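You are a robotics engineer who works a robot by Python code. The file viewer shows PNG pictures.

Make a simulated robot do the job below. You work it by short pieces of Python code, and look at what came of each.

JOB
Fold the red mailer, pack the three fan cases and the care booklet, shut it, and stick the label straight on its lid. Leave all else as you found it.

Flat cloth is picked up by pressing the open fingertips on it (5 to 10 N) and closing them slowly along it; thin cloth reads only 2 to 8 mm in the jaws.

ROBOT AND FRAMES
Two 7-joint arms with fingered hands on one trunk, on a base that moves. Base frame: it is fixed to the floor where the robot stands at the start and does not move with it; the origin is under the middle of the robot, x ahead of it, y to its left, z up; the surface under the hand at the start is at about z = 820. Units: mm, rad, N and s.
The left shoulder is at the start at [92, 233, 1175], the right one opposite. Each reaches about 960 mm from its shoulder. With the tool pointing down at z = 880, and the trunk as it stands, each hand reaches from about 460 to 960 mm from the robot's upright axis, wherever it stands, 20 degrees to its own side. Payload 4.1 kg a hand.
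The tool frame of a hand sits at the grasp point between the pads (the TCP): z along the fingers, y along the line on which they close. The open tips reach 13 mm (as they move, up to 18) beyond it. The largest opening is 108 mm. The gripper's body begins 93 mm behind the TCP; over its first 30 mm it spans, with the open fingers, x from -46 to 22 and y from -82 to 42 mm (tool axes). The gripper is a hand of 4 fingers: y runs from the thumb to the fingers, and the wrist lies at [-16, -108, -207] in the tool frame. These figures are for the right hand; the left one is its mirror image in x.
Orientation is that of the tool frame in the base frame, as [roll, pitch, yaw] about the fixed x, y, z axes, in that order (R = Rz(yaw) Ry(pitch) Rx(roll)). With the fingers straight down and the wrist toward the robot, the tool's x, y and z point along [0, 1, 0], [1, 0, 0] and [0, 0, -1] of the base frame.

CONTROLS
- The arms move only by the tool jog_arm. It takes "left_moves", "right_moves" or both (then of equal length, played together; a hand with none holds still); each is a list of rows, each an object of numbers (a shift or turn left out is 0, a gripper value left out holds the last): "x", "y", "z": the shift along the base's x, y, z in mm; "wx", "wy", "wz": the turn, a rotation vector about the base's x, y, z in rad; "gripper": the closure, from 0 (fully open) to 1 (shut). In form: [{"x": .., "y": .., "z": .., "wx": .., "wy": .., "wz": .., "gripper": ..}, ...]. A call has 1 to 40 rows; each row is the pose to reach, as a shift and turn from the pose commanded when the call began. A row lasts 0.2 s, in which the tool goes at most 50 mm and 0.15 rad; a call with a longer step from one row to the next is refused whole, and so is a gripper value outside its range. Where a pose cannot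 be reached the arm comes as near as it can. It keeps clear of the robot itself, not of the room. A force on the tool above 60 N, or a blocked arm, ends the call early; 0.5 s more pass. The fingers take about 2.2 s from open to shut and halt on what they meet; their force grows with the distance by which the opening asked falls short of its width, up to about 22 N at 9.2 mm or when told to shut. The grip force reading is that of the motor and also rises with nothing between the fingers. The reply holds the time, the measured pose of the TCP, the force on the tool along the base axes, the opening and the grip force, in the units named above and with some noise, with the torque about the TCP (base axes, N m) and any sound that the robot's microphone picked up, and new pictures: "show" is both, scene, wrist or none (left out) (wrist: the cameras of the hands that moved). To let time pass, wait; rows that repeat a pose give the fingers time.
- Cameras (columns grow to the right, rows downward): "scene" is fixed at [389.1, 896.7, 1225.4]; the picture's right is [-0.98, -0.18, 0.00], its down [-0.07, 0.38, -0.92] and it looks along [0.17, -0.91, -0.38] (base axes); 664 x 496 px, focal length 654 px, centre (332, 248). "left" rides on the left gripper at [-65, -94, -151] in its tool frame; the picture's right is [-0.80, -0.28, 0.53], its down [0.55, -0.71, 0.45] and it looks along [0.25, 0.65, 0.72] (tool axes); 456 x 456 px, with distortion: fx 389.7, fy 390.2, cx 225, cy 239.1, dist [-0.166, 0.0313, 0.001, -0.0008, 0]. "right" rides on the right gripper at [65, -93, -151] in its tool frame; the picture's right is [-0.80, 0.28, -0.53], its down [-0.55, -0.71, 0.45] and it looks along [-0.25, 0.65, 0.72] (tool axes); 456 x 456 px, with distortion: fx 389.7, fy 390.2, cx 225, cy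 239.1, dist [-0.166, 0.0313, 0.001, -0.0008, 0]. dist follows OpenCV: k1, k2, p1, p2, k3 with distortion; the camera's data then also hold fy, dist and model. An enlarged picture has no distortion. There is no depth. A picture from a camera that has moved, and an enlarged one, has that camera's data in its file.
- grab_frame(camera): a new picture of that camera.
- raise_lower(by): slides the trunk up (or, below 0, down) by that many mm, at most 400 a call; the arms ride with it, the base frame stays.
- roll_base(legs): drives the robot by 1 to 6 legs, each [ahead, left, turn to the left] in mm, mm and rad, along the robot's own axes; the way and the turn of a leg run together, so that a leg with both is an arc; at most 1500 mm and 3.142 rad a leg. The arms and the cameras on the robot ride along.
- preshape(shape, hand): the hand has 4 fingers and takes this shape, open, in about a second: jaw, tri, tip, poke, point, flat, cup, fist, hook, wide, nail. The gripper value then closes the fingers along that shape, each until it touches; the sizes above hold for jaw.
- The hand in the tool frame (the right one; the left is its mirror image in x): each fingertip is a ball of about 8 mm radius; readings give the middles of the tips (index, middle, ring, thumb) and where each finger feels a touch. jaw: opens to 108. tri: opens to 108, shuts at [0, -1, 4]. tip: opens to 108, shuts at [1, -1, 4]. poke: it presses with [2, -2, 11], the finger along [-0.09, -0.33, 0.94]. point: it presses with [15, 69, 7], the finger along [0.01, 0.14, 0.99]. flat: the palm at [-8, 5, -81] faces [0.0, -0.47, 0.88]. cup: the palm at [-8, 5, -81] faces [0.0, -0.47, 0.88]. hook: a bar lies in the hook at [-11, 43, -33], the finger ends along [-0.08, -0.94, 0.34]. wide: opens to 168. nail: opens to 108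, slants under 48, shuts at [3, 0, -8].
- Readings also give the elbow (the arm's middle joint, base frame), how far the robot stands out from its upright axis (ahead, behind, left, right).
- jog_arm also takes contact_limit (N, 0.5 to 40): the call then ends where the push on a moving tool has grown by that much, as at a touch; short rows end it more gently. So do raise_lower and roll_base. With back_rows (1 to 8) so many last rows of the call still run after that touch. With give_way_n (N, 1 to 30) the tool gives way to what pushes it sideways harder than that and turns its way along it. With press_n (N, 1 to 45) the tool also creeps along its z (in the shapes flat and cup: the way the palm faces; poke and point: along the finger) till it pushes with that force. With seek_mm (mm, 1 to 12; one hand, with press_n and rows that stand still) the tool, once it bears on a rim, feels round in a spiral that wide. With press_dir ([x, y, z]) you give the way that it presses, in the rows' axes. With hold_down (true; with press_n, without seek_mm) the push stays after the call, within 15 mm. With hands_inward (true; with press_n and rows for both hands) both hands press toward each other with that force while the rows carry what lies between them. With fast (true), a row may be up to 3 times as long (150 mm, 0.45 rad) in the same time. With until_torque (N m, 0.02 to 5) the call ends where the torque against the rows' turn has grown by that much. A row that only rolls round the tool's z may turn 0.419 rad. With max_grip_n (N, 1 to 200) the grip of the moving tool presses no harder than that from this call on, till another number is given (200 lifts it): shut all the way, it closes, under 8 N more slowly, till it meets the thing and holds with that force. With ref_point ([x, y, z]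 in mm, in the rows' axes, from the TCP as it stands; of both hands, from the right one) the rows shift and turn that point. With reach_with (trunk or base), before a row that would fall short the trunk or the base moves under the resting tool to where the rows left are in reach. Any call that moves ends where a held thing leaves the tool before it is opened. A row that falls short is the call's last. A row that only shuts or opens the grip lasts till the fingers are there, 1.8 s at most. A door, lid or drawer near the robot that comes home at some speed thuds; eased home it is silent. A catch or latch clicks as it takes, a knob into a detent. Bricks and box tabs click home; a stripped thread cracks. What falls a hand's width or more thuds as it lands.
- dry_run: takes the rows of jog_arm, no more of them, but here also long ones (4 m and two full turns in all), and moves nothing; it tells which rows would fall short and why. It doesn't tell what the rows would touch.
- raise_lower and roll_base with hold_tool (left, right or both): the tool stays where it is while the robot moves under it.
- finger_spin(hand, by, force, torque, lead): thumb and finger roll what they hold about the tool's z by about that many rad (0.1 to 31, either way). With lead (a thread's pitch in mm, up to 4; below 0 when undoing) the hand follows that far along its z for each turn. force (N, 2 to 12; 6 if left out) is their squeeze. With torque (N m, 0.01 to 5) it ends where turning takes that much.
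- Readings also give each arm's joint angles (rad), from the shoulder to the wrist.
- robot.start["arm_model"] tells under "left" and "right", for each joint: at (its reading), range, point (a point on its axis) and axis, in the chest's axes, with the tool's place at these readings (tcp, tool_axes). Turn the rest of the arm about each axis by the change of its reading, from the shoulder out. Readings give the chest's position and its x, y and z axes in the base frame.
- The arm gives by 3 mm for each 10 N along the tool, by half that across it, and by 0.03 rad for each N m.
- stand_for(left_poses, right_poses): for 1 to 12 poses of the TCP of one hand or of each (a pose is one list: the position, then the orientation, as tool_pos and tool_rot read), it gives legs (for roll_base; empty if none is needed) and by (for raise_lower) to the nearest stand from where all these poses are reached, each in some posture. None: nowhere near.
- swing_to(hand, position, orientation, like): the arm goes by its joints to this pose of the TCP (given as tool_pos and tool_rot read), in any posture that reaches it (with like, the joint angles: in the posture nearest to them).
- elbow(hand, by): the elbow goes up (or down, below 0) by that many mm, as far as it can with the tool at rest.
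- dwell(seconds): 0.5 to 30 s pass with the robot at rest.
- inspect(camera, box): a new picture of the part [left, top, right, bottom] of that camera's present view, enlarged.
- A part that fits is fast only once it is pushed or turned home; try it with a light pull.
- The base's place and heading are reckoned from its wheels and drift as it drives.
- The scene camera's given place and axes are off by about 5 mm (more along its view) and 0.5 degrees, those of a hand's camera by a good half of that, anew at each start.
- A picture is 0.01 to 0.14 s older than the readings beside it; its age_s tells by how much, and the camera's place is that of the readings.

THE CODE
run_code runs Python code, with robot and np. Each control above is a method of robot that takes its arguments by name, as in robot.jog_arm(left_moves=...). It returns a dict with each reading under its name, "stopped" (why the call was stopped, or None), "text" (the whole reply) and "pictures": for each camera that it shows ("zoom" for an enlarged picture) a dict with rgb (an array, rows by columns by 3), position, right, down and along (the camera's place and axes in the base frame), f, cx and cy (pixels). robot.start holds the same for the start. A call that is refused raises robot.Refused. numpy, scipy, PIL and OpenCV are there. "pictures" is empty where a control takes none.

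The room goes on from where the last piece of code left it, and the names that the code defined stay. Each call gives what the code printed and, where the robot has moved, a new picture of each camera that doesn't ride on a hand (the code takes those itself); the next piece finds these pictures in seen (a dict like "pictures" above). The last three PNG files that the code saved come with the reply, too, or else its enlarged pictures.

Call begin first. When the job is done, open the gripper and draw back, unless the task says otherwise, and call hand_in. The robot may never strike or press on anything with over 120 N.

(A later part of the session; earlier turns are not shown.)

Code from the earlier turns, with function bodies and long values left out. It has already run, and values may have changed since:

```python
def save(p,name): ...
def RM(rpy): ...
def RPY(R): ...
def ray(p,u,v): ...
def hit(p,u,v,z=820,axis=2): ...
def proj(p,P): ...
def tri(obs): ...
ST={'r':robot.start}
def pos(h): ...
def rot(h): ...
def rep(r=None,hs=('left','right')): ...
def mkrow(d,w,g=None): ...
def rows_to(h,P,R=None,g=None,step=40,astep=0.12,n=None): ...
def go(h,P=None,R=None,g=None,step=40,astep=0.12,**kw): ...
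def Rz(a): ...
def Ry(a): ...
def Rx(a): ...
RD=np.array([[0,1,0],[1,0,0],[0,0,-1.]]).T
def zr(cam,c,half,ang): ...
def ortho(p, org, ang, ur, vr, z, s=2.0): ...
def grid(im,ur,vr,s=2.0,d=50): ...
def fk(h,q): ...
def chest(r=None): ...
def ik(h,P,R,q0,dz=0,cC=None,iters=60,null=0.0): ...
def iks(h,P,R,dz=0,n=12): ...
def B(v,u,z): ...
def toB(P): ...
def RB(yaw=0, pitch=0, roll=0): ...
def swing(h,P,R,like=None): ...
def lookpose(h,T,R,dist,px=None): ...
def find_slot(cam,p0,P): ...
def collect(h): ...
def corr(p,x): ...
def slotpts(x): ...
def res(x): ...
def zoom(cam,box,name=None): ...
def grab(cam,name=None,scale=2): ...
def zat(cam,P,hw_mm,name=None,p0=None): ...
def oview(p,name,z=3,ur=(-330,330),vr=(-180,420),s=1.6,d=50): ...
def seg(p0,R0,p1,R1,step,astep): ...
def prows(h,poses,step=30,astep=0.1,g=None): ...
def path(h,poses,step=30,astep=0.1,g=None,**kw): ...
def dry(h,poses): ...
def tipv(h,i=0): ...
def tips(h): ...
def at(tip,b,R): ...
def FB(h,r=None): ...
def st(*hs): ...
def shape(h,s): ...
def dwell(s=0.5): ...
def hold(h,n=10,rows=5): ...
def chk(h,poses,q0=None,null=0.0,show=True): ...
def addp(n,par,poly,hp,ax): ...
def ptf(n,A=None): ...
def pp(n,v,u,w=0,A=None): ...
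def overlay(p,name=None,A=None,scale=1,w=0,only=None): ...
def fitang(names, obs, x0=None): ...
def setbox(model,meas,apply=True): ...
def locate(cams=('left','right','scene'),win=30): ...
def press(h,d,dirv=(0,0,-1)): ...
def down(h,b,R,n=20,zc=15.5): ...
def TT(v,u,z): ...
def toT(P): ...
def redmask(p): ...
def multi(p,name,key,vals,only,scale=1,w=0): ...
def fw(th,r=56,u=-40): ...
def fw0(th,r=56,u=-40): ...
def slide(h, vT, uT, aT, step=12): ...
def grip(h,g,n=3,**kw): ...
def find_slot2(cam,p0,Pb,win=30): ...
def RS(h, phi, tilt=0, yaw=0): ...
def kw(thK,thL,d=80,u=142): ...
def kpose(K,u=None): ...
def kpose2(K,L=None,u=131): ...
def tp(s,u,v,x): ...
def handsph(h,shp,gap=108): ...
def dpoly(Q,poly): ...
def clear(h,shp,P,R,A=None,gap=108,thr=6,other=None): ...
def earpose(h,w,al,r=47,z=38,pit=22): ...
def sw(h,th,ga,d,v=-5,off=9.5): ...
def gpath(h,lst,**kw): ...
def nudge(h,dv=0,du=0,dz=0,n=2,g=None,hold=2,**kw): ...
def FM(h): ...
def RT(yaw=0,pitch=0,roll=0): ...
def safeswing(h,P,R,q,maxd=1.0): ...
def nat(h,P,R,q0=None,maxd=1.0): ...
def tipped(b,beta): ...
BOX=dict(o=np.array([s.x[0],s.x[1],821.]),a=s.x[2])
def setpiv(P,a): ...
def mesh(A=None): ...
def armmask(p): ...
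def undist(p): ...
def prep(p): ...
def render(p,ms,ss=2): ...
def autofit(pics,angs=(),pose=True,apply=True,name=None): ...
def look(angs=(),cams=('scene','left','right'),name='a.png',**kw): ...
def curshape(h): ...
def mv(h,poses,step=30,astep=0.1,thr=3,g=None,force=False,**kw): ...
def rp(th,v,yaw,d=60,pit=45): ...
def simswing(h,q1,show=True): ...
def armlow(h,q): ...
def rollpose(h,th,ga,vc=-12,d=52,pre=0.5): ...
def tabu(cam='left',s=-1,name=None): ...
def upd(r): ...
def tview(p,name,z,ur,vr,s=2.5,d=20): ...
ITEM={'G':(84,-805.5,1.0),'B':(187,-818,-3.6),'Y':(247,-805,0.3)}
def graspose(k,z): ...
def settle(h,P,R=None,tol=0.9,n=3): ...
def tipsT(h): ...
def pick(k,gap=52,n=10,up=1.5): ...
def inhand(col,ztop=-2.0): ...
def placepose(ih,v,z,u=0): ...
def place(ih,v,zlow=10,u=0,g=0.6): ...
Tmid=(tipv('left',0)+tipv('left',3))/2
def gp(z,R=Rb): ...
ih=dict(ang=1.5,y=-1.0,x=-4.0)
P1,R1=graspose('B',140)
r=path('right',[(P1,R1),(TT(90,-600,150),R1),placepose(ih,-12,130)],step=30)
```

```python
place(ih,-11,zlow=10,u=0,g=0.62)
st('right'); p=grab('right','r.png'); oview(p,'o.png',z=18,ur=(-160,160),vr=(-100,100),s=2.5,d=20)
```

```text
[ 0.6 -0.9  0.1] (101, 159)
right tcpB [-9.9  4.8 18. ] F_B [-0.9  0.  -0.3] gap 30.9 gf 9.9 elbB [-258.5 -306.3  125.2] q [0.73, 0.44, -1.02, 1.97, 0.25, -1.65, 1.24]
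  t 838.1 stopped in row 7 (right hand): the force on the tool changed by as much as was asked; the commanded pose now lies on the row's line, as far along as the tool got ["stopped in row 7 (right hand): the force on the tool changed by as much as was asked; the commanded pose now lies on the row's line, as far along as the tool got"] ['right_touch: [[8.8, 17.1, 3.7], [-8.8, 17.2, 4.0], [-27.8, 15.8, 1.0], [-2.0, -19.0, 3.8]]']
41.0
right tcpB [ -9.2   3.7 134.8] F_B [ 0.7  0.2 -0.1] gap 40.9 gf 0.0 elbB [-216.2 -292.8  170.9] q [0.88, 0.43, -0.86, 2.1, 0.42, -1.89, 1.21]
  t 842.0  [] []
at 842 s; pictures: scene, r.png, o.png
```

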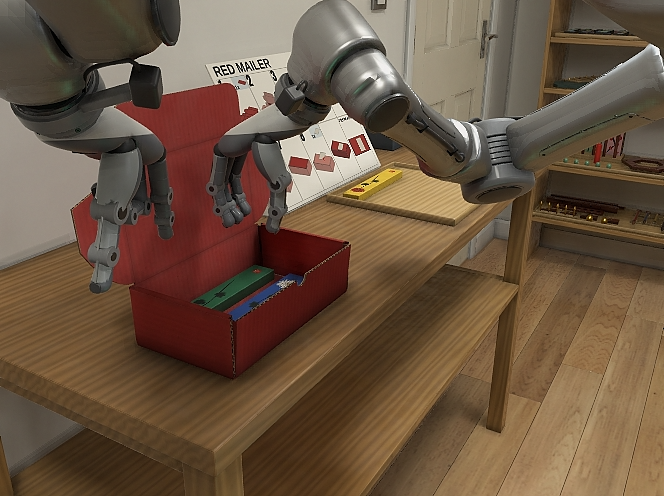

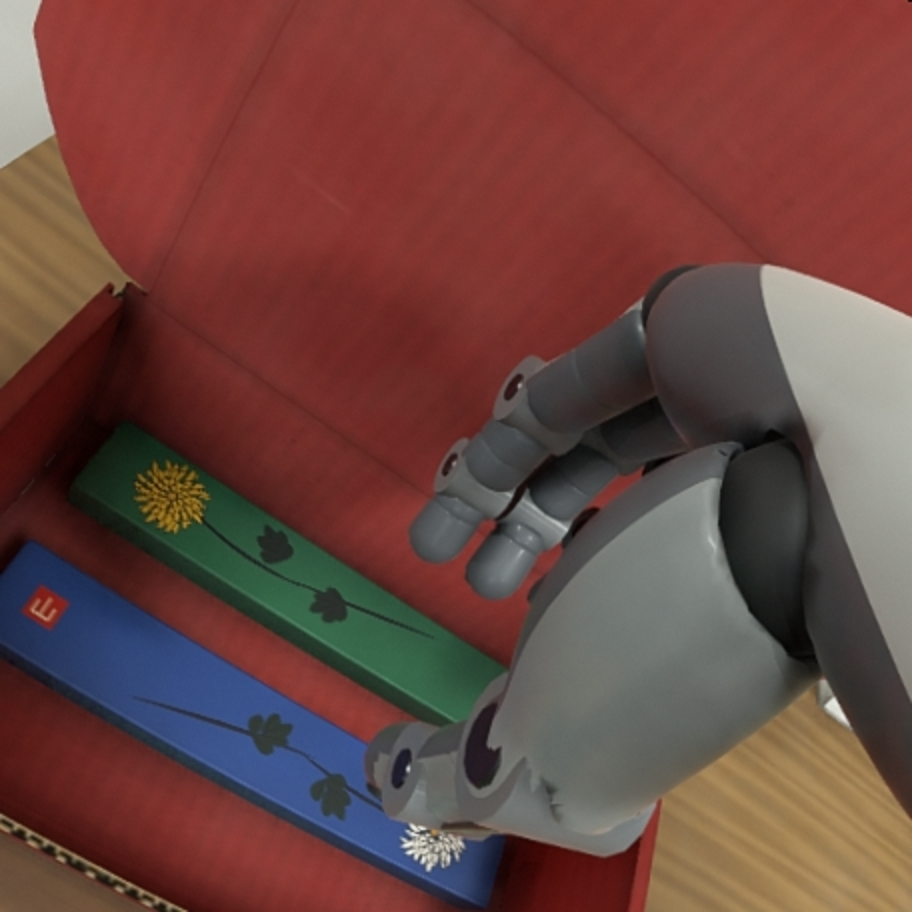

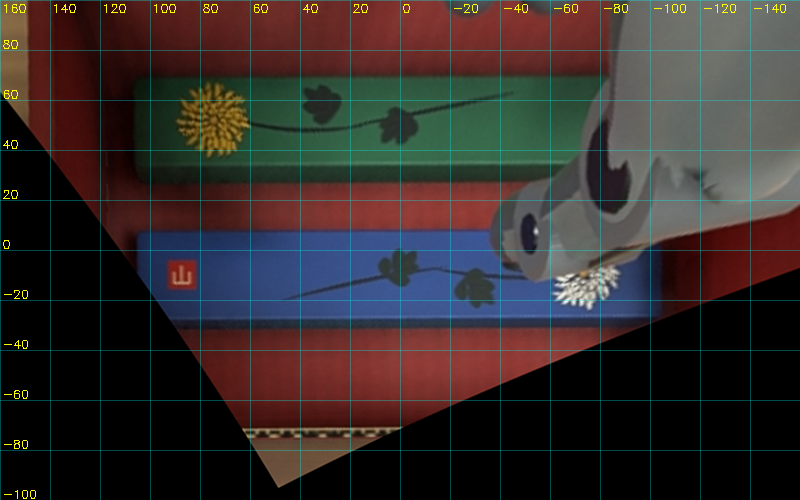

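```python
P1,R1=graspose('Y',140)
r=path('right',[(B(-30,-120,150),rot('right')),(TT(90,-600,150),R1),(TT(200,-800,140),R1)],step=35); st('right')
for pit in (0,4,8,12):
    Rp=Rz(BOX['a'])@Ry(-pit)@Rz(-86.6)@RD
    print(pit,[clear('left','tip',*at(Tmid,b,Rp),None,100.8,10) for b in ((-40,0,80),(-40,0,40),(-40,0,14),(-10,0,14))])
    chk('left',[at(Tmid,b,Rp) for b in ((-40,0,140),(-40,0,14),(-10,0,14))])
```

```text
right tcpB [  66.4 -570.4  137.5] F_B [-0.7  0.7  0.2] gap 40.9 gf 0.0 elbB [-381.8 -539.2  287.4] q [0.56, 1.23, -0.31, 1.45, 1.2, -1.13, 0.16]
  t 848.7  [] []
0 ['', '', 'base:i2=2 base:t2=3 TABLE:i2=5', 'base:i2=2 base:t2=3 TABLE:i2=5']
  [1.84, 0.76, -1.86, 1.97, 1.87, -0.38, -0.14] err 0.3 m 0.55 elb [-162.9  377.7  520.9] wr [-33.9 109.  349.6]
  [1.72, 0.59, -2.12, 1.87, 1.42, -0.1, 0.18] err 0.3 m 0.44 elb [-137.1  337.   459.2] wr [-33.6 108.9 223.5]
  [1.68, 0.59, -1.99, 1.75, 1.9, -0.24, -0.31] err 0.0 m 0.58 elb [-134.9  337.   444.7] wr [ -3.9 108.9 223.4]
4 ['', '', 'base:i2=2 base:t2=3 TABLE:i2=5', 'base:i2=2 base:t2=3 TABLE:i2=5']
  [1.91, 0.74, -2.0, 2.02, 1.63, -0.25, 0.07] err 0.0 m 0.49 elb [-168.2  367.1  542.6] wr [-48.5 108.9 349.4]
  [1.58, 0.67, -1.98, 1.9, 1.08, -0.25, 0.36] err 0.0 m 0.59 elb [-141.   376.8  417.1] wr [-48.5 108.9 223.4]
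  [1.7, 0.59, -2.12, 1.81, 1.3, -0.1, 0.24] err 0.1 m 0.44 elb [-136.   337.8  451.4] wr [-18.5 108.9 223.4]
8 ['', '', 'base:i2=2 base:t2=3 F:i0=8 TABLE:i2=5', 'base:i2=2 base:t2=3 TABLE:i2=5']
  [1.89, 0.76, -2.03, 2.06, 1.22, -0.24, 0.4] err 0.1 m 0.45 elb [-168.1  377.6  534.9] wr [-63.1 108.9 348.3]
  [1.53, 0.69, -1.95, 1.93, 0.84, -0.31, 0.5] err 0.0 m 0.59 elb [-144.2  390.1  400.1] wr [-63.1 108.9 222.3]
  [1.6, 0.65, -2.02, 1.84, 0.96, -0.21, 0.44] err 0.2 m 0.54 elb [-138.9  368.2  420.3] wr [-33.1 108.9 222.3]
12 ['', '', 'base:i2=2 base:t2=3 F:i0=3 TABLE:i2=5', 'base:i2=2 base:t2=3 TABLE:i2=5']
  [1.8, 0.8, -1.95, 2.1, 0.99, -0.33, 0.51] err 0.3 m 0.42 elb [-165.6  397.6  509.4] wr [-77.6 109.  346.2]
  [1.47, 0.71, -1.9, 1.95, 0.68, -0.39, 0.56] err 0.0 m 0.56 elb [-148.1  401.8  381.6] wr [-77.5 108.9 220.2]
  [1.52, 0.68, -1.95, 1.86, 0.78, -0.3, 0.51] err 0.1 m 0.61 elb [-142.9  386.   396.9] wr [-47.5 108.9 220.2]
at 849 s; pictures: scene
```

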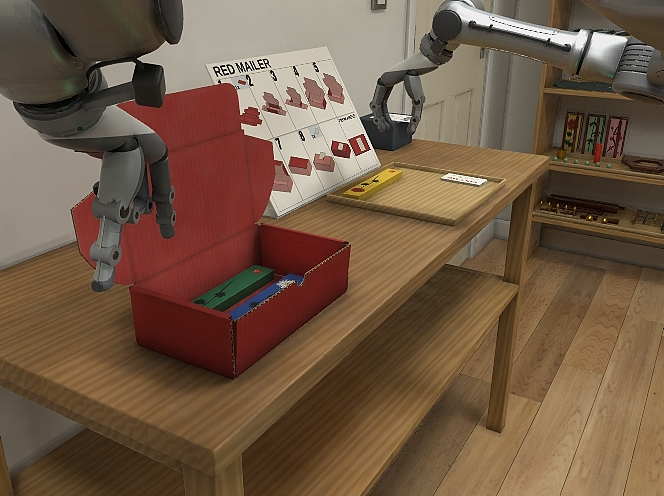

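```python
RP=Rz(BOX['a'])@Ry(-8)@Rz(-86.6)@RD
r=mv('left',[at(Tmid,(-40,120,160),RP),at(Tmid,(-40,0,140),RP),at(Tmid,(-40,0,95),RP)],step=25,astep=0.08); st('left')
print(settle('left',*at(Tmid,(-40,0,95),RP)))
r=path('left',[at(Tmid,(-40,0,32),RP)],step=6,contact_limit=2.5); st('left')
assert not r['stopped']
print(settle('left',*at(Tmid,(-40,0,32),RP)))
r=path('left',[at(Tmid,(-40,0,13.5),RP)],step=3,contact_limit=2); st('left'); print(tips('left').round(1).tolist())
assert tips('left')[0][2]<16.5
r=path('left',[at(Tmid,(-34,0,13),RP),at(Tmid,(-9.5,0,13),RP)],step=3,contact_limit=3); st('left'); print(tips('left').round(1).tolist())
r=path('left',[at(Tmid,(-17,0,16),RP),at(Tmid,(-25,0,60),RP),at(Tmid,(-30,0,130),RP)],step=15); st('left')
p=grab('left','l.png'); oview(p,'o.png',z=18,ur=(-160,160),vr=(-100,100),s=2.5,d=20)
```

```text
left tcpB [-44.1  -1.2  98.3] F_B [-0.8 -1.2  0.2] gap 100.8 gf 0.0 elbB [-157.6  401.   461.4] q [1.66, 0.78, -1.87, 2.05, 1.09, -0.38, 0.38]
  t 853.9  [] []
[-0.1 -0.1  0.5]
left tcpB [-42.9  -1.3  33.9] F_B [ 0.2 -0.5  0. ] gap 100.8 gf 0.1 elbB [-147.1  403.   398.6] q [1.5, 0.72, -1.85, 1.97, 0.94, -0.4, 0.38]
  t 859.1  [] []
[ 0.5 -0.4  0.6]
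left tcpB [-44.    1.4  16.4] F_B [-0.8 -0.1  1.1] gap 100.8 gf 0.0 elbB [-150.   405.8  381.4] q [1.46, 0.71, -1.85, 1.95, 0.92, -0.39, 0.38]
  t 862.7  [] []
[[-39.9, -59.6, 13.6], [-40.7, 5.8, 68.5], [-26.0, 9.9, 79.8], [-40.1, 62.9, 14.9]]
left tcpB [-13.6  -1.9  14.9] F_B [-1.5 -0.4 -0.1] gap 101.8 gf 0.2 elbB [-144.7  379.9  405.2] q [1.54, 0.67, -1.92, 1.86, 1.04, -0.3, 0.31]
  t 865.9  [] ['left_touch: [-, -, -, [15.5, -61.9, 3.2]]']
[[-9.4, -62.9, 11.8], [-10.7, 2.2, 67.1], [4.0, 6.3, 78.4], [-9.8, 59.6, 13.8]]
left tcpB [-34.4   0.9 130.6] F_B [-0.2  0.   0.1] gap 103.5 gf 0.0 elbB [-166.2  389.4  511.1] q [1.81, 0.78, -1.94, 2.04, 1.29, -0.31, 0.28]
  t 868.3  [] []
at 868 s; pictures: scene, l.png, o.png
```

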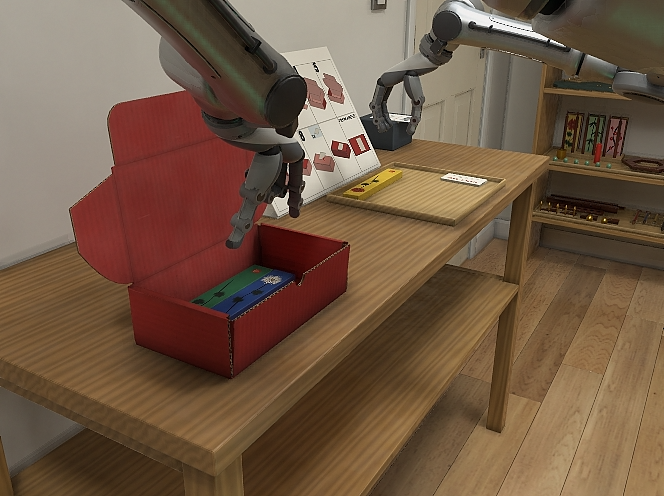

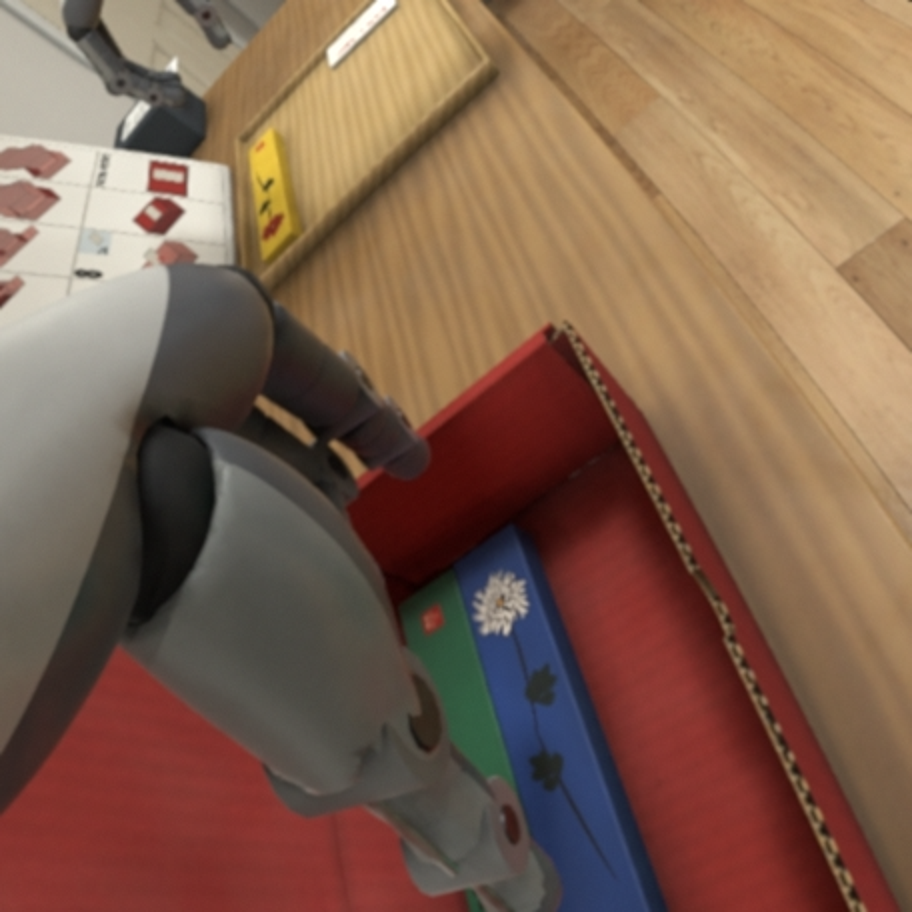

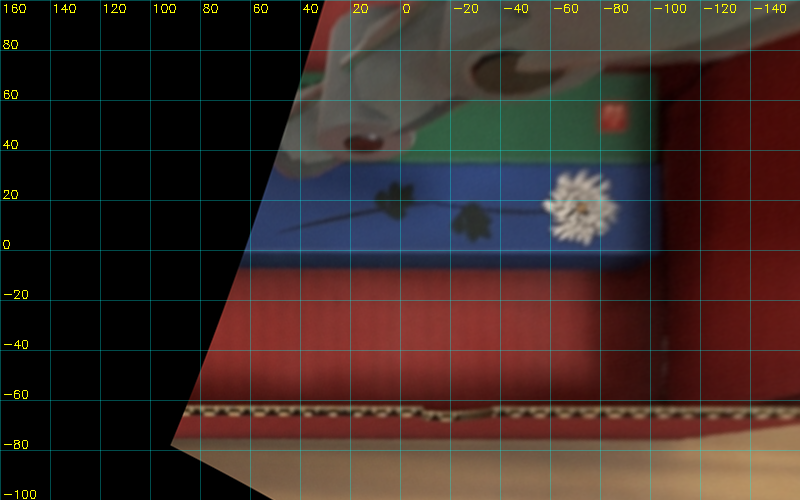

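```python
r=mv('left',[at(Tmid,(-35,120,165),RP),(B(-45,215,175),RB(-68,0))],step=30,astep=0.1); st('left')
grip('right',0.52,2); print(ST['r']['right_fingertips'])
Ry0=RT(0.3,0); tf=(tipv('right',0)+tipv('right',1))/2
def yp(v,z): return (TT(v,-801,z)-Ry0@tf,Ry0)
r=path('right',[yp(273,45)],step=20); print(settle('right',*yp(273,45))); print(tipsT('right').tolist())
p=grab('right','r.png'); tview(p,'t.png',18,(-900,-680),(200,330),s=4,d=10)
```

```text
left tcpB [-43.4 214.6 175.3] F_B [0.  1.2 0. ] gap 103.5 gf 0.0 elbB [-283.1  534.3  559.3] q [1.93, 1.28, -2.07, 2.2, 1.85, -0.38, -0.14]
  t 870.6  [] []
[[8.4, 34.1, 4.2], [-10.7, 34.5, 4.4], [-26.7, 34.3, 1.0], [-2.5, -34.6, 2.5]]
[ 0.6 -0.1  0.2]
[[272.1, -791.5, 44.8], [272.7, -810.6, 44.6], [272.6, -826.6, 47.9], [203.5, -802.9, 46.7]]
at 876 s; pictures: scene, r.png, t.png
```

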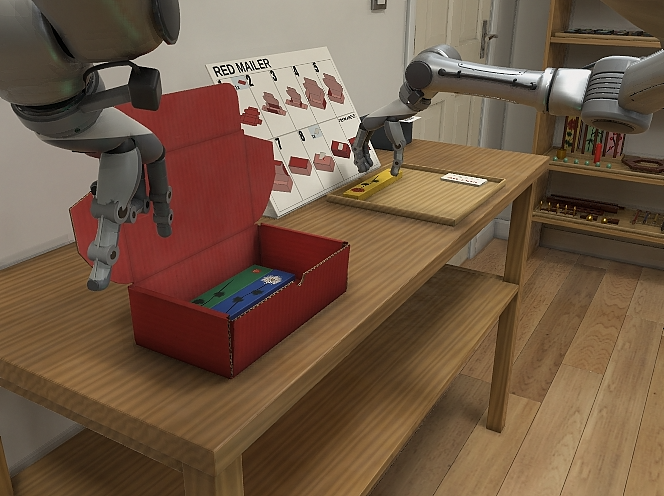

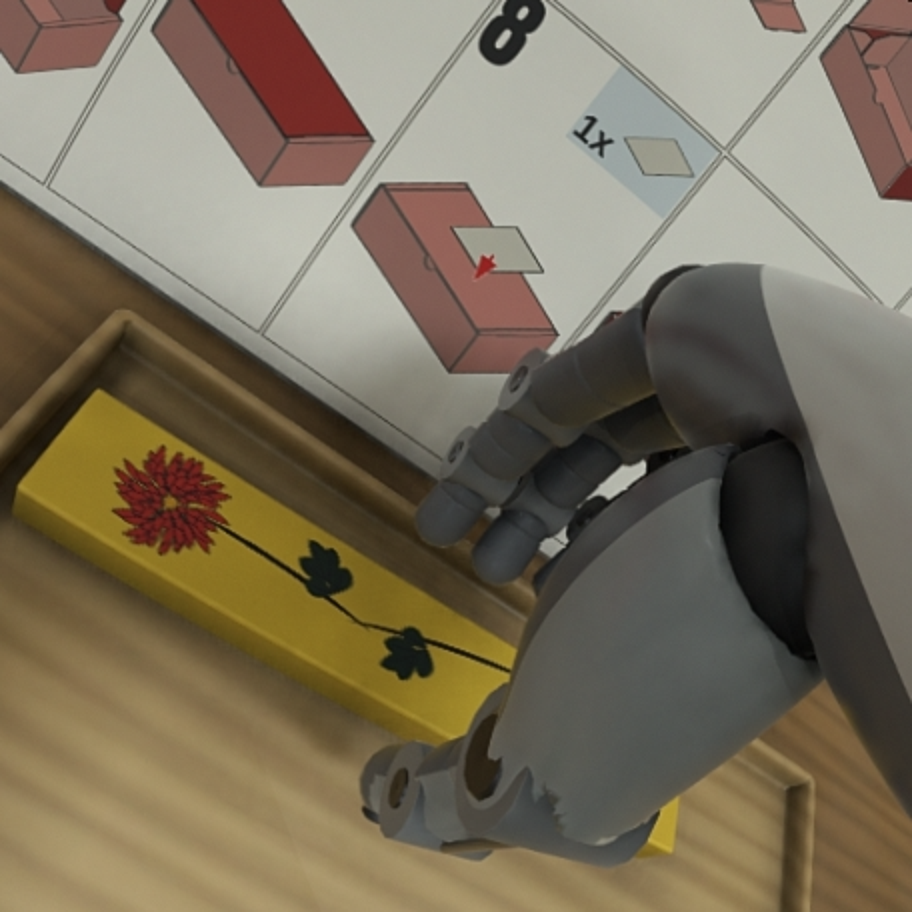

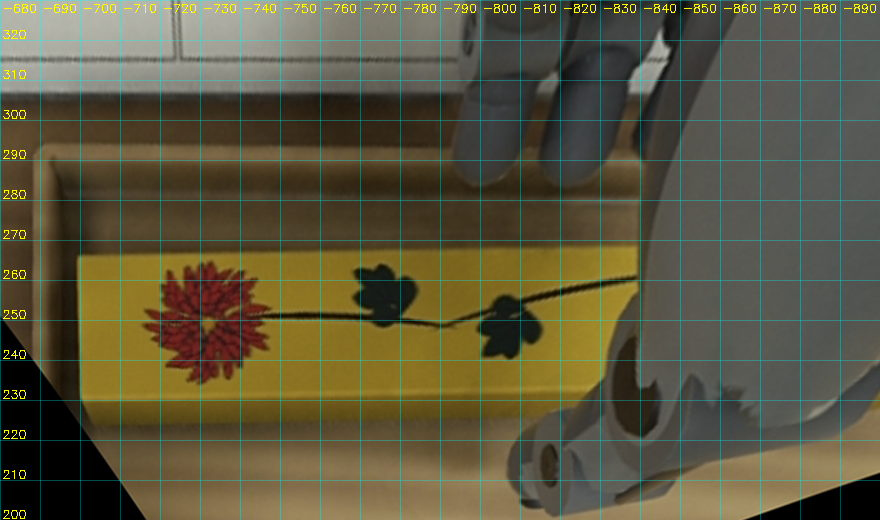

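```python
print(settle('right',*yp(277,34)))
r=path('right',[yp(277,16)],step=2,contact_limit=2.5); print(r['stopped']); print(tipsT('right').tolist())
z=tipsT('right')[0][2]
r=path('right',[yp(268,min(z,18)),yp(260,15.5),yp(225,15.5)],step=4,contact_limit=3); print(r['stopped']); print(tipsT('right').tolist())
r=path('right',[yp(232,16),yp(232,50)],step=10)
p=grab('right','r.png'); tview(p,'t.png',20.5,(-940,-680),(150,300),s=3.5,d=10)
```

```text
[-0.2  1.2  0.2]
None
[[275.8, -790.5, 15.3], [276.3, -809.6, 14.9], [276.2, -825.6, 18.2], [207.2, -801.8, 17.3]]
None
[[222.7, -791.6, 15.5], [223.3, -810.7, 15.3], [223.2, -826.7, 18.7], [154.1, -803.1, 17.2]]
at 885 s; pictures: scene, r.png, t.png
```

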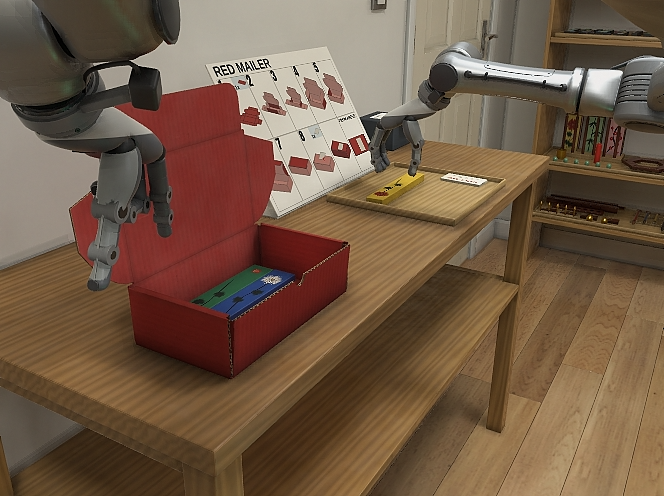

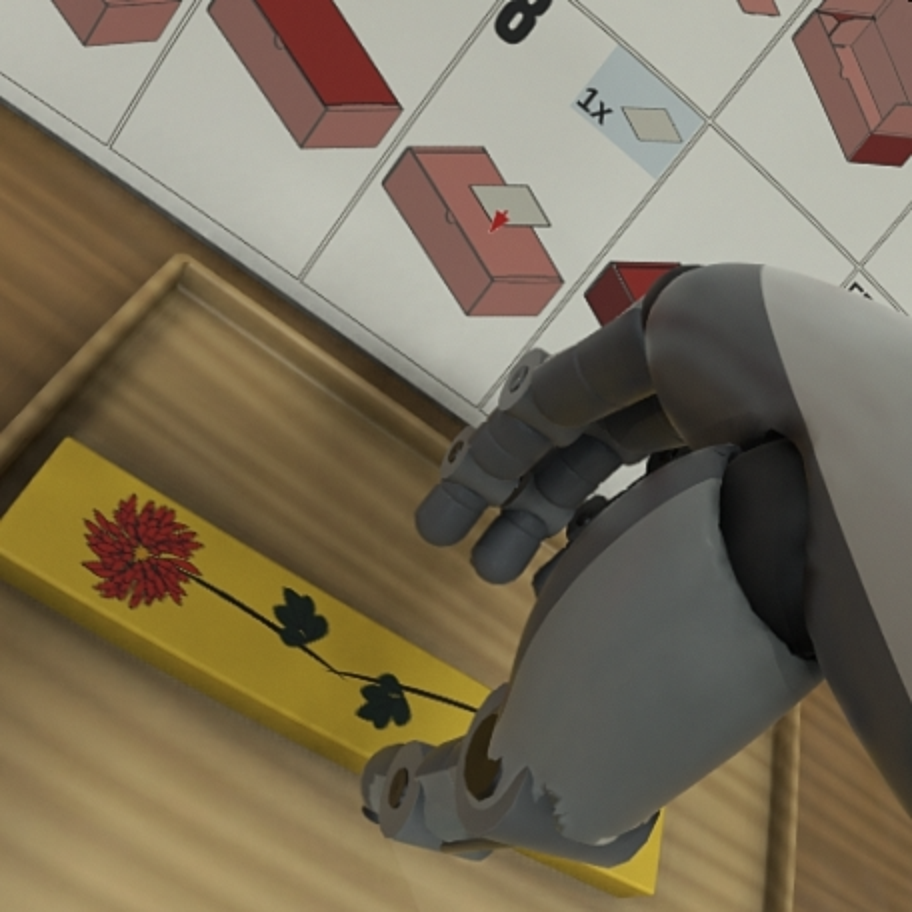

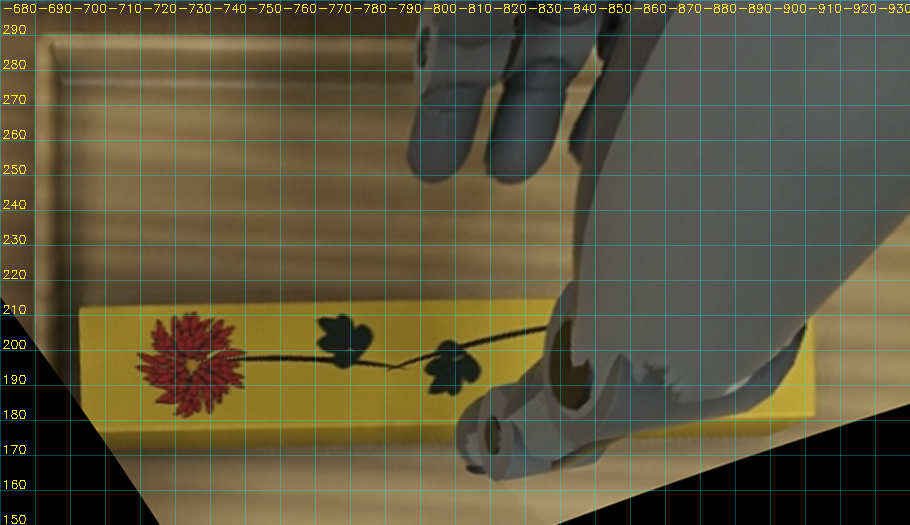

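```python
ITEM['Y']=(196.5,-807.5,1.1)
r=path('right',[graspose('Y',34)],step=15); print(settle('right',*graspose('Y',34)))
r=path('right',[graspose('Y',10)],step=2,contact_limit=3); print(tipsT('right').tolist(), toT(pos('right')))
assert toT(pos('right'))[2]<18.5
upd(robot.jog_arm(right_moves=[dict(z=1.5)]*2))
r=grip('right',0.8,4,max_grip_n=10); st('right'); print(tipsT('right').tolist())
r=upd(robot.jog_arm(right_moves=[dict(z=z) for z in (4,10,20,20,20,20)])); st('right'); print(r['right_mean force'])
for zt in (-4,-2,0,2):
    ih,im=inhand('Y',zt); print(zt,ih)
p=grab('right','r.png')
```

```text
[ 0.9 -1.2  0.3]
[[231.5, -792.6, 13.1], [231.7, -809.8, 13.8], [232.4, -827.7, 16.4], [163.1, -804.9, 14.8]] [ 197.6 -801.7   17.3]
right tcpB [  61.7 -570.6   18.8] F_B [-0.3 -0.5  0.1] gap 32.6 gf 9.7 elbB [-389.8 -525.3  232.7] q [0.45, 1.1, -0.36, 1.37, 1.1, -0.94, 0.1]
  t 893.2  [] ['right_touch: [[9.4, 18.4, 4.2], [-9.8, 16.7, 4.0], [-26.6, 17.4, 1.5], [-2.1, -19.1, 2.7]]']
[[220.4, -793.7, 14.6], [220.1, -811.8, 15.1], [220.1, -828.1, 18.5], [172.8, -804.8, 15.3]]
right tcpB [  62.9 -570.3   37.9] F_B [ 0.3  0.6 -0.3] gap 32.6 gf 9.6 elbB [-388.4 -528.   240.9] q [0.46, 1.12, -0.35, 1.39, 1.12, -0.97, 0.11]
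  t 894.9  [] ['right_touch: [[9.0, 18.4, 4.2], [-9.2, 16.6, 4.1], [-28.3, 16.5, 0.4], [-1.9, -18.6, 2.8]]']
[-0.31, -0.1, -0.67]
-4 {'ang': np.float64(0.10133936829460545), 'y': np.float64(-4.823294166151312), 'x': np.float64(-6.0)}
-2 {'ang': np.float64(0.10417402977702064), 'y': np.float64(-3.3767676767676775), 'x': np.float64(-5.5)}
0 {'ang': np.float64(-0.1410245775898374), 'y': np.float64(-1.6351473922902535), 'x': np.float64(-5.0)}
2 {'ang': np.float64(-0.008504011739123636), 'y': np.float64(-0.3446299732014104), 'x': np.float64(-4.5)}
at 895 s; pictures: scene, r.png
```

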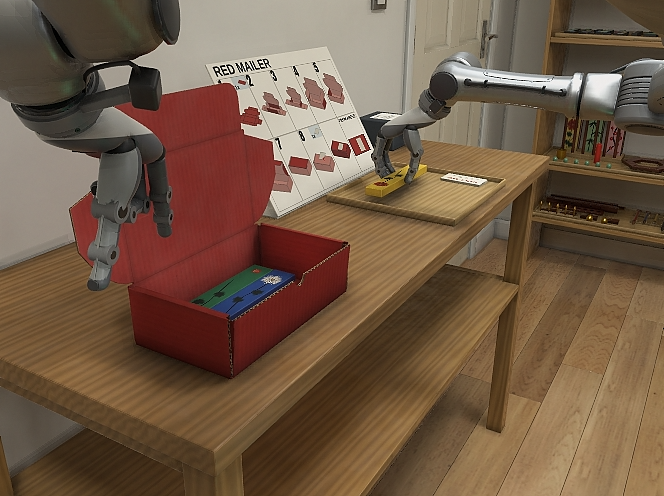

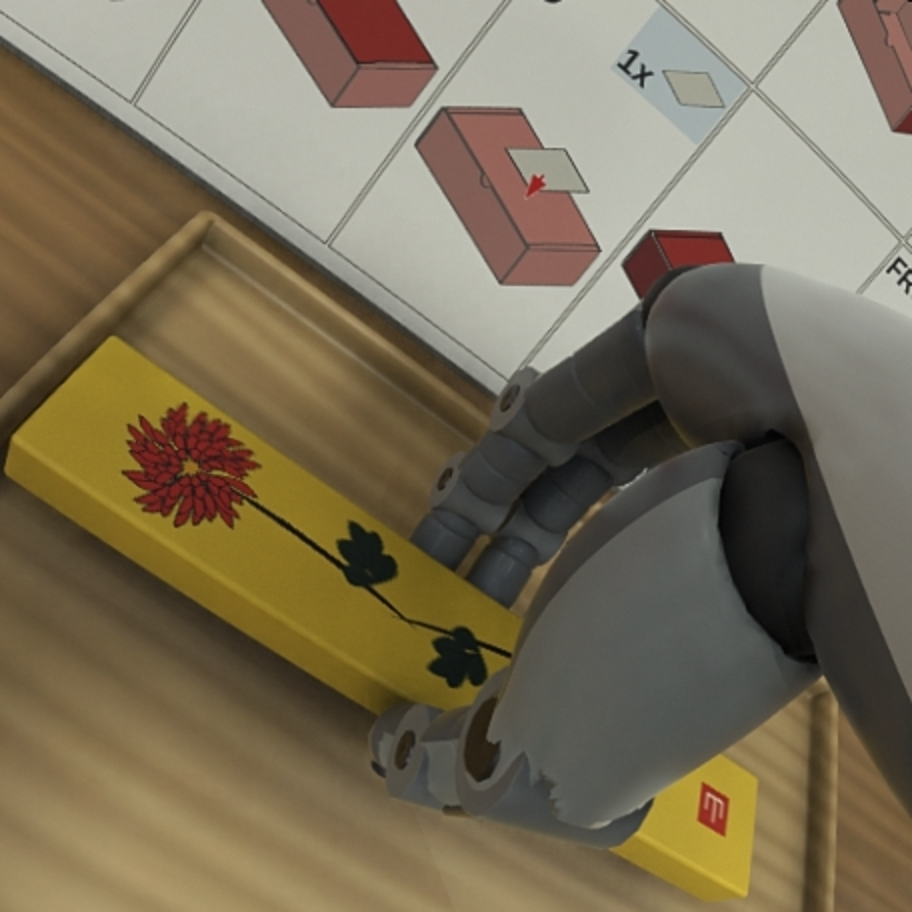

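```python
ih=dict(ang=1.2,y=-1.0,x=-4.5)
P1,R1=graspose('Y',140)
r=path('right',[(P1,R1),(TT(90,-600,150),R1),placepose(ih,-22,130)],step=30); print(r['stopped']); print(settle('right',*placepose(ih,-22,130))); st('right')
print(look((),('scene','left','right'))); print(BOX)
for g_ in (33,41): print(clear('right','jaw',*placepose(ih,-22.5,30),None,g_,10))
p=grab('left','l.png'); oview(p,'o.png',z=18,ur=(-160,160),vr=(-100,100),s=2.5,d=20)
```

```text
None
[ 0.3  0.3 -0.6]
right tcpB [-21.3   4.1 130.6] F_B [-0.1 -0.1 -1.1] gap 32.1 gf 10.4 elbB [-211.5 -311.9  183. ] q [0.91, 0.49, -0.94, 2.14, 0.47, -1.86, 1.31]
  t 903.9  [] ['right_touch: [[9.2, 17.2, 3.5], [-9.5, 17.6, 4.0], [-27.1, 17.1, -0.1], [-1.8, -18.6, 3.0]]']
fit dv,du [ 2.  -0.3] rot -0.17 {} rms 0.197
{}
{'o': array([633.6, 177.7, 821. ]), 'a': np.float64(-19.715053038255252)}
F:t1=6 F:t0=8 F:t2=9
F:t1=5 F:t0=7 F:t2=7
at 904 s; pictures: scene, a.png, l.png, o.png
```

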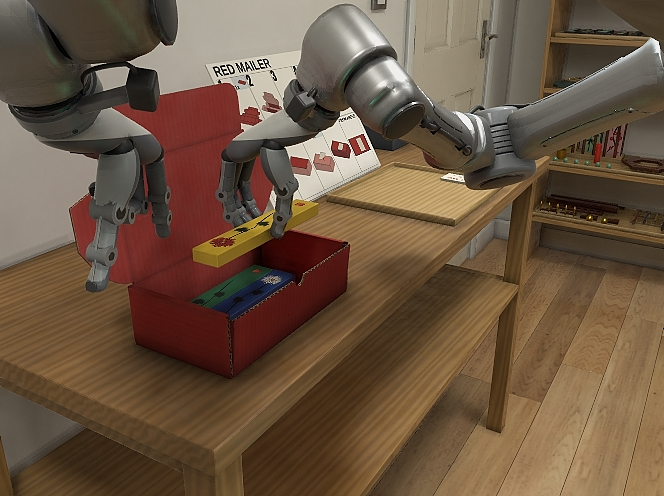

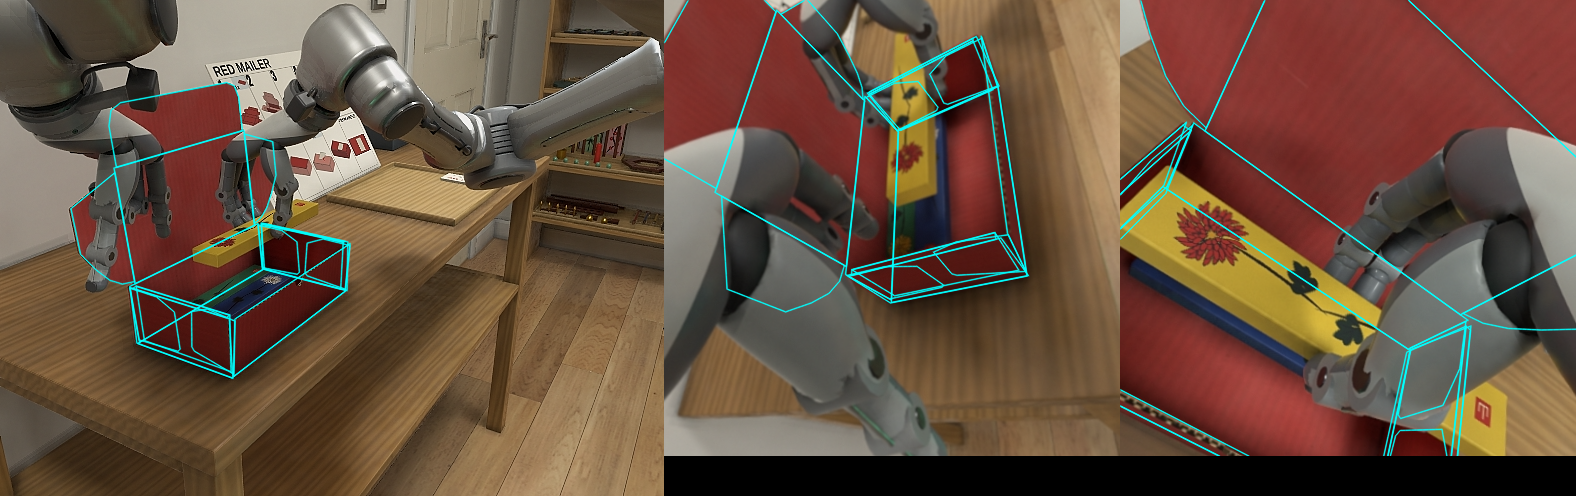

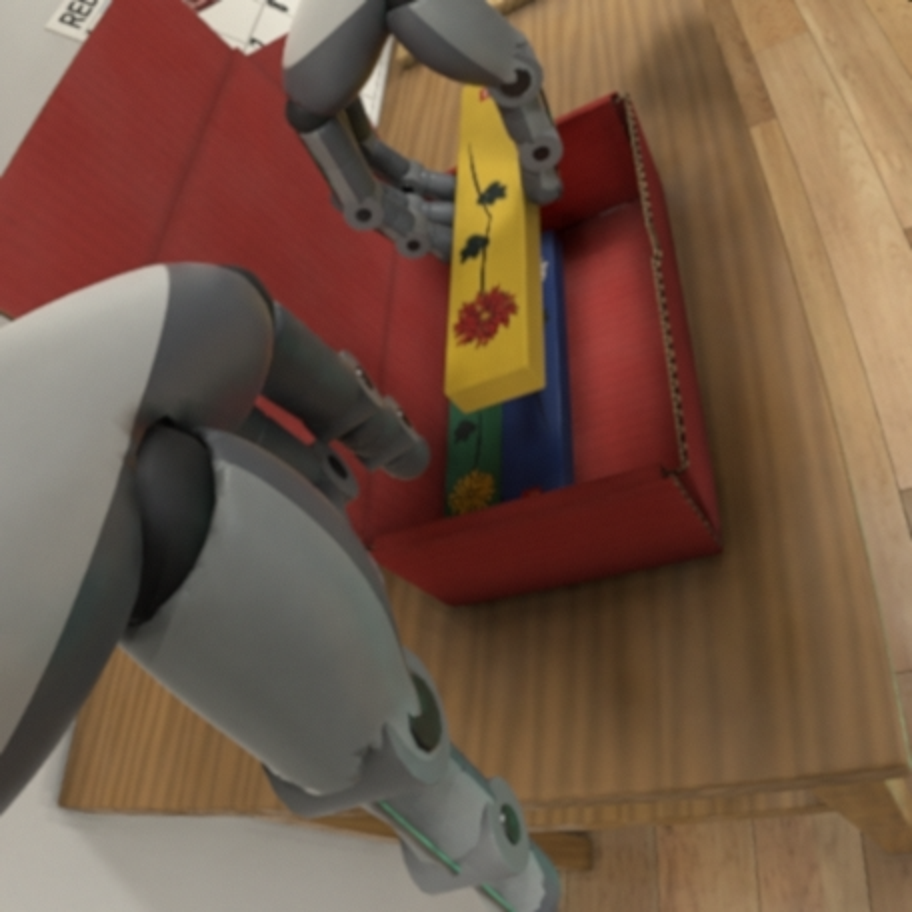

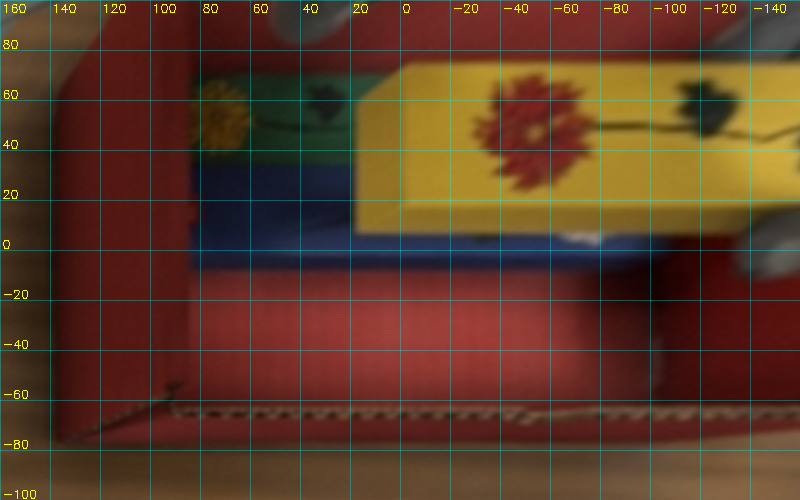

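```python
v=-23
r=path('right',[placepose(ih,v,90)],step=15,contact_limit=3); assert not r['stopped'],r['stopped']
r=path('right',[placepose(ih,v,44)],step=5,contact_limit=3); assert not r['stopped'],r['stopped']
print(settle('right',*placepose(ih,v,44)))
r=path('right',[placepose(ih,v,22)],step=2,contact_limit=2); st('right'); print(tips('right').round(1).tolist())
p=grab('right','r.png'); p=grab('left','l.png')
```

```text
[-0.   0.9  0.4]
right tcpB [-23.5   4.   30.1] F_B [-0.3 -0.1  0.4] gap 31.7 gf 10.2 elbB [-244.8 -318.   147.5] q [0.78, 0.49, -1.08, 2.02, 0.3, -1.67, 1.33]
  t 913.2 stopped in row 9 (right hand): the force on the tool changed by as much as was asked; the commanded pose now lies on the row's line, as far along as the tool got ["stopped in row 9 (right hand): the force on the tool changed by as much as was asked; the commanded pose now lies on the row's line, as far along as the tool got"] ['right_touch: [[10.3, 17.4, 6.0], [-8.4, 17.2, 4.4], [-26.4, 15.5, -0.9], [-2.0, -19.0, 2.6]]']
[[-1.2, 13.7, 26.1], [-0.4, -4.7, 26.0], [-0.1, -23.8, 30.3], [-48.2, 1.3, 26.6]]
at 913 s; pictures: scene, r.png, l.png
```

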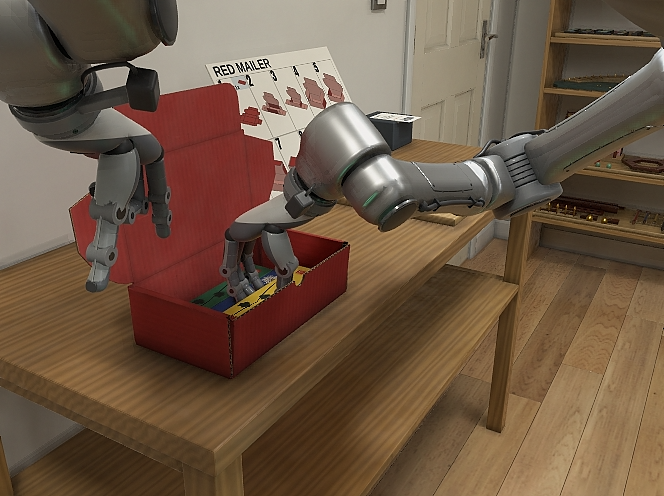

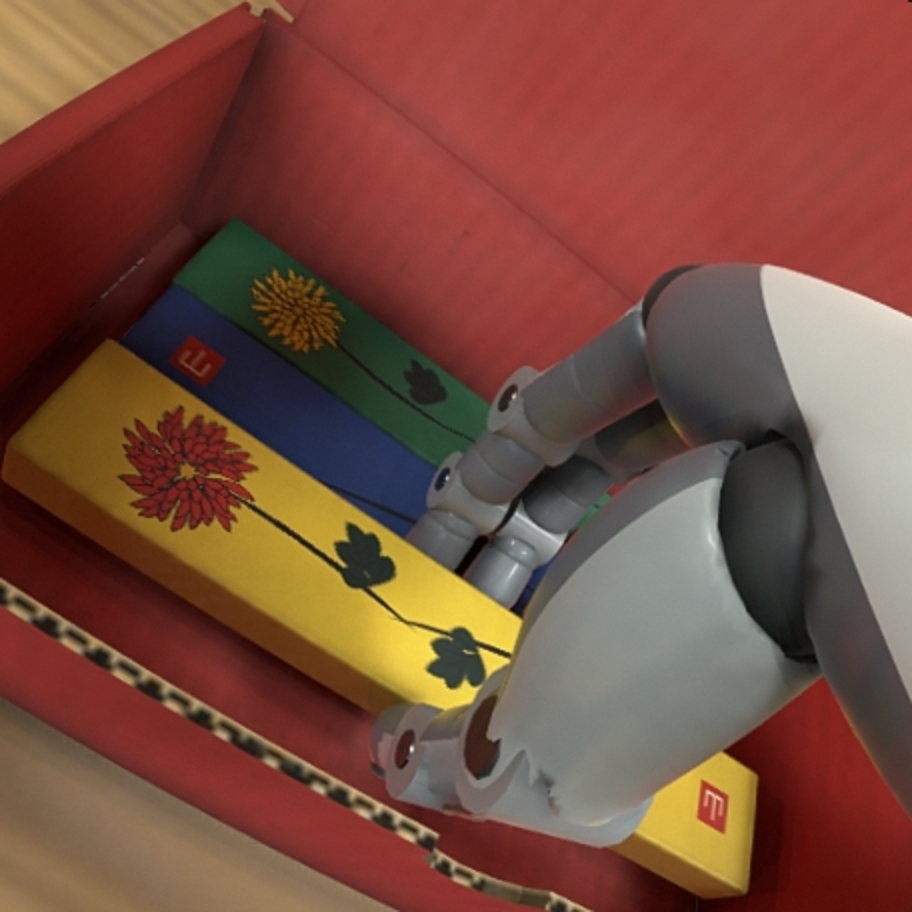

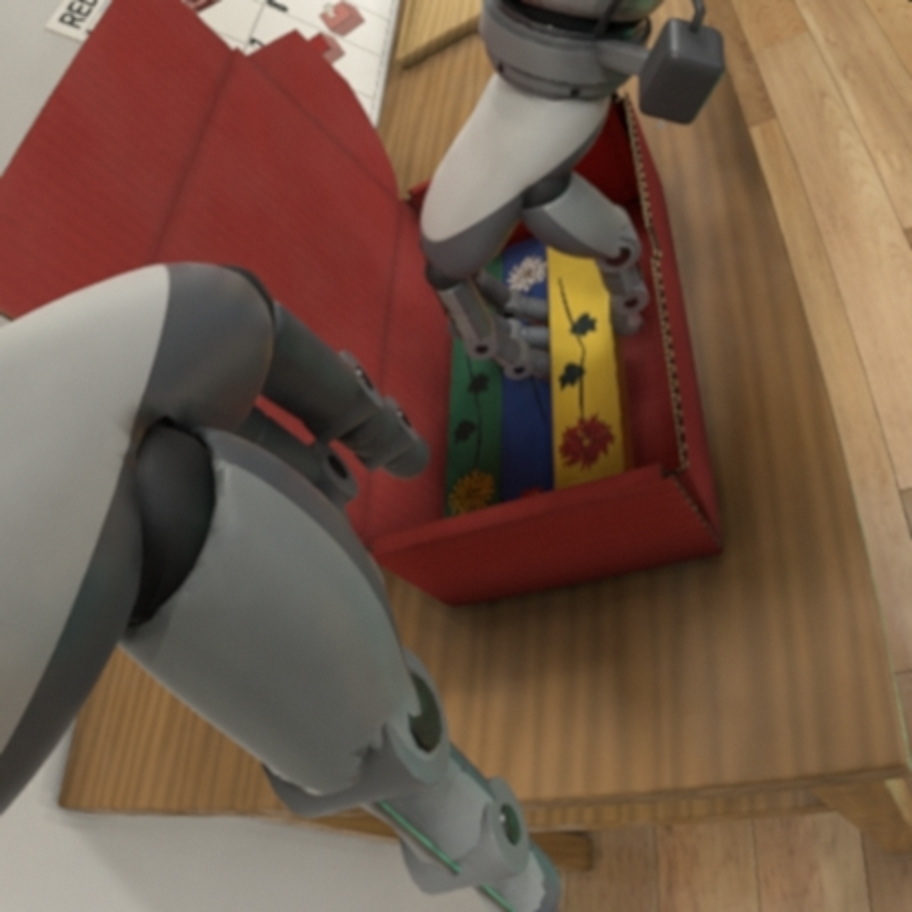

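```python
r=nudge('right',dv=2.0,dz=0.7,n=1,hold=1)
r=grip('right',0.62,3); print(r['right_finger_gap'])
r=upd(robot.jog_arm(right_moves=[dict(z=z) for z in (5,15,30,55,85,110)]))
st('right'); p=grab('right','r.png'); oview(p,'o.png',z=18,ur=(-160,160),vr=(-100,100),s=2.5,d=20)
```

```text
40.9
right tcpB [-21.3   4.2 140.9] F_B [-0.9  0.4  0.5] gap 40.9 gf 0.1 elbB [-210.2 -311.1  193.6] q [0.92, 0.48, -0.92, 2.14, 0.49, -1.89, 1.31]
  t 917.2  [] []
at 917 s; pictures: scene, r.png, o.png
```

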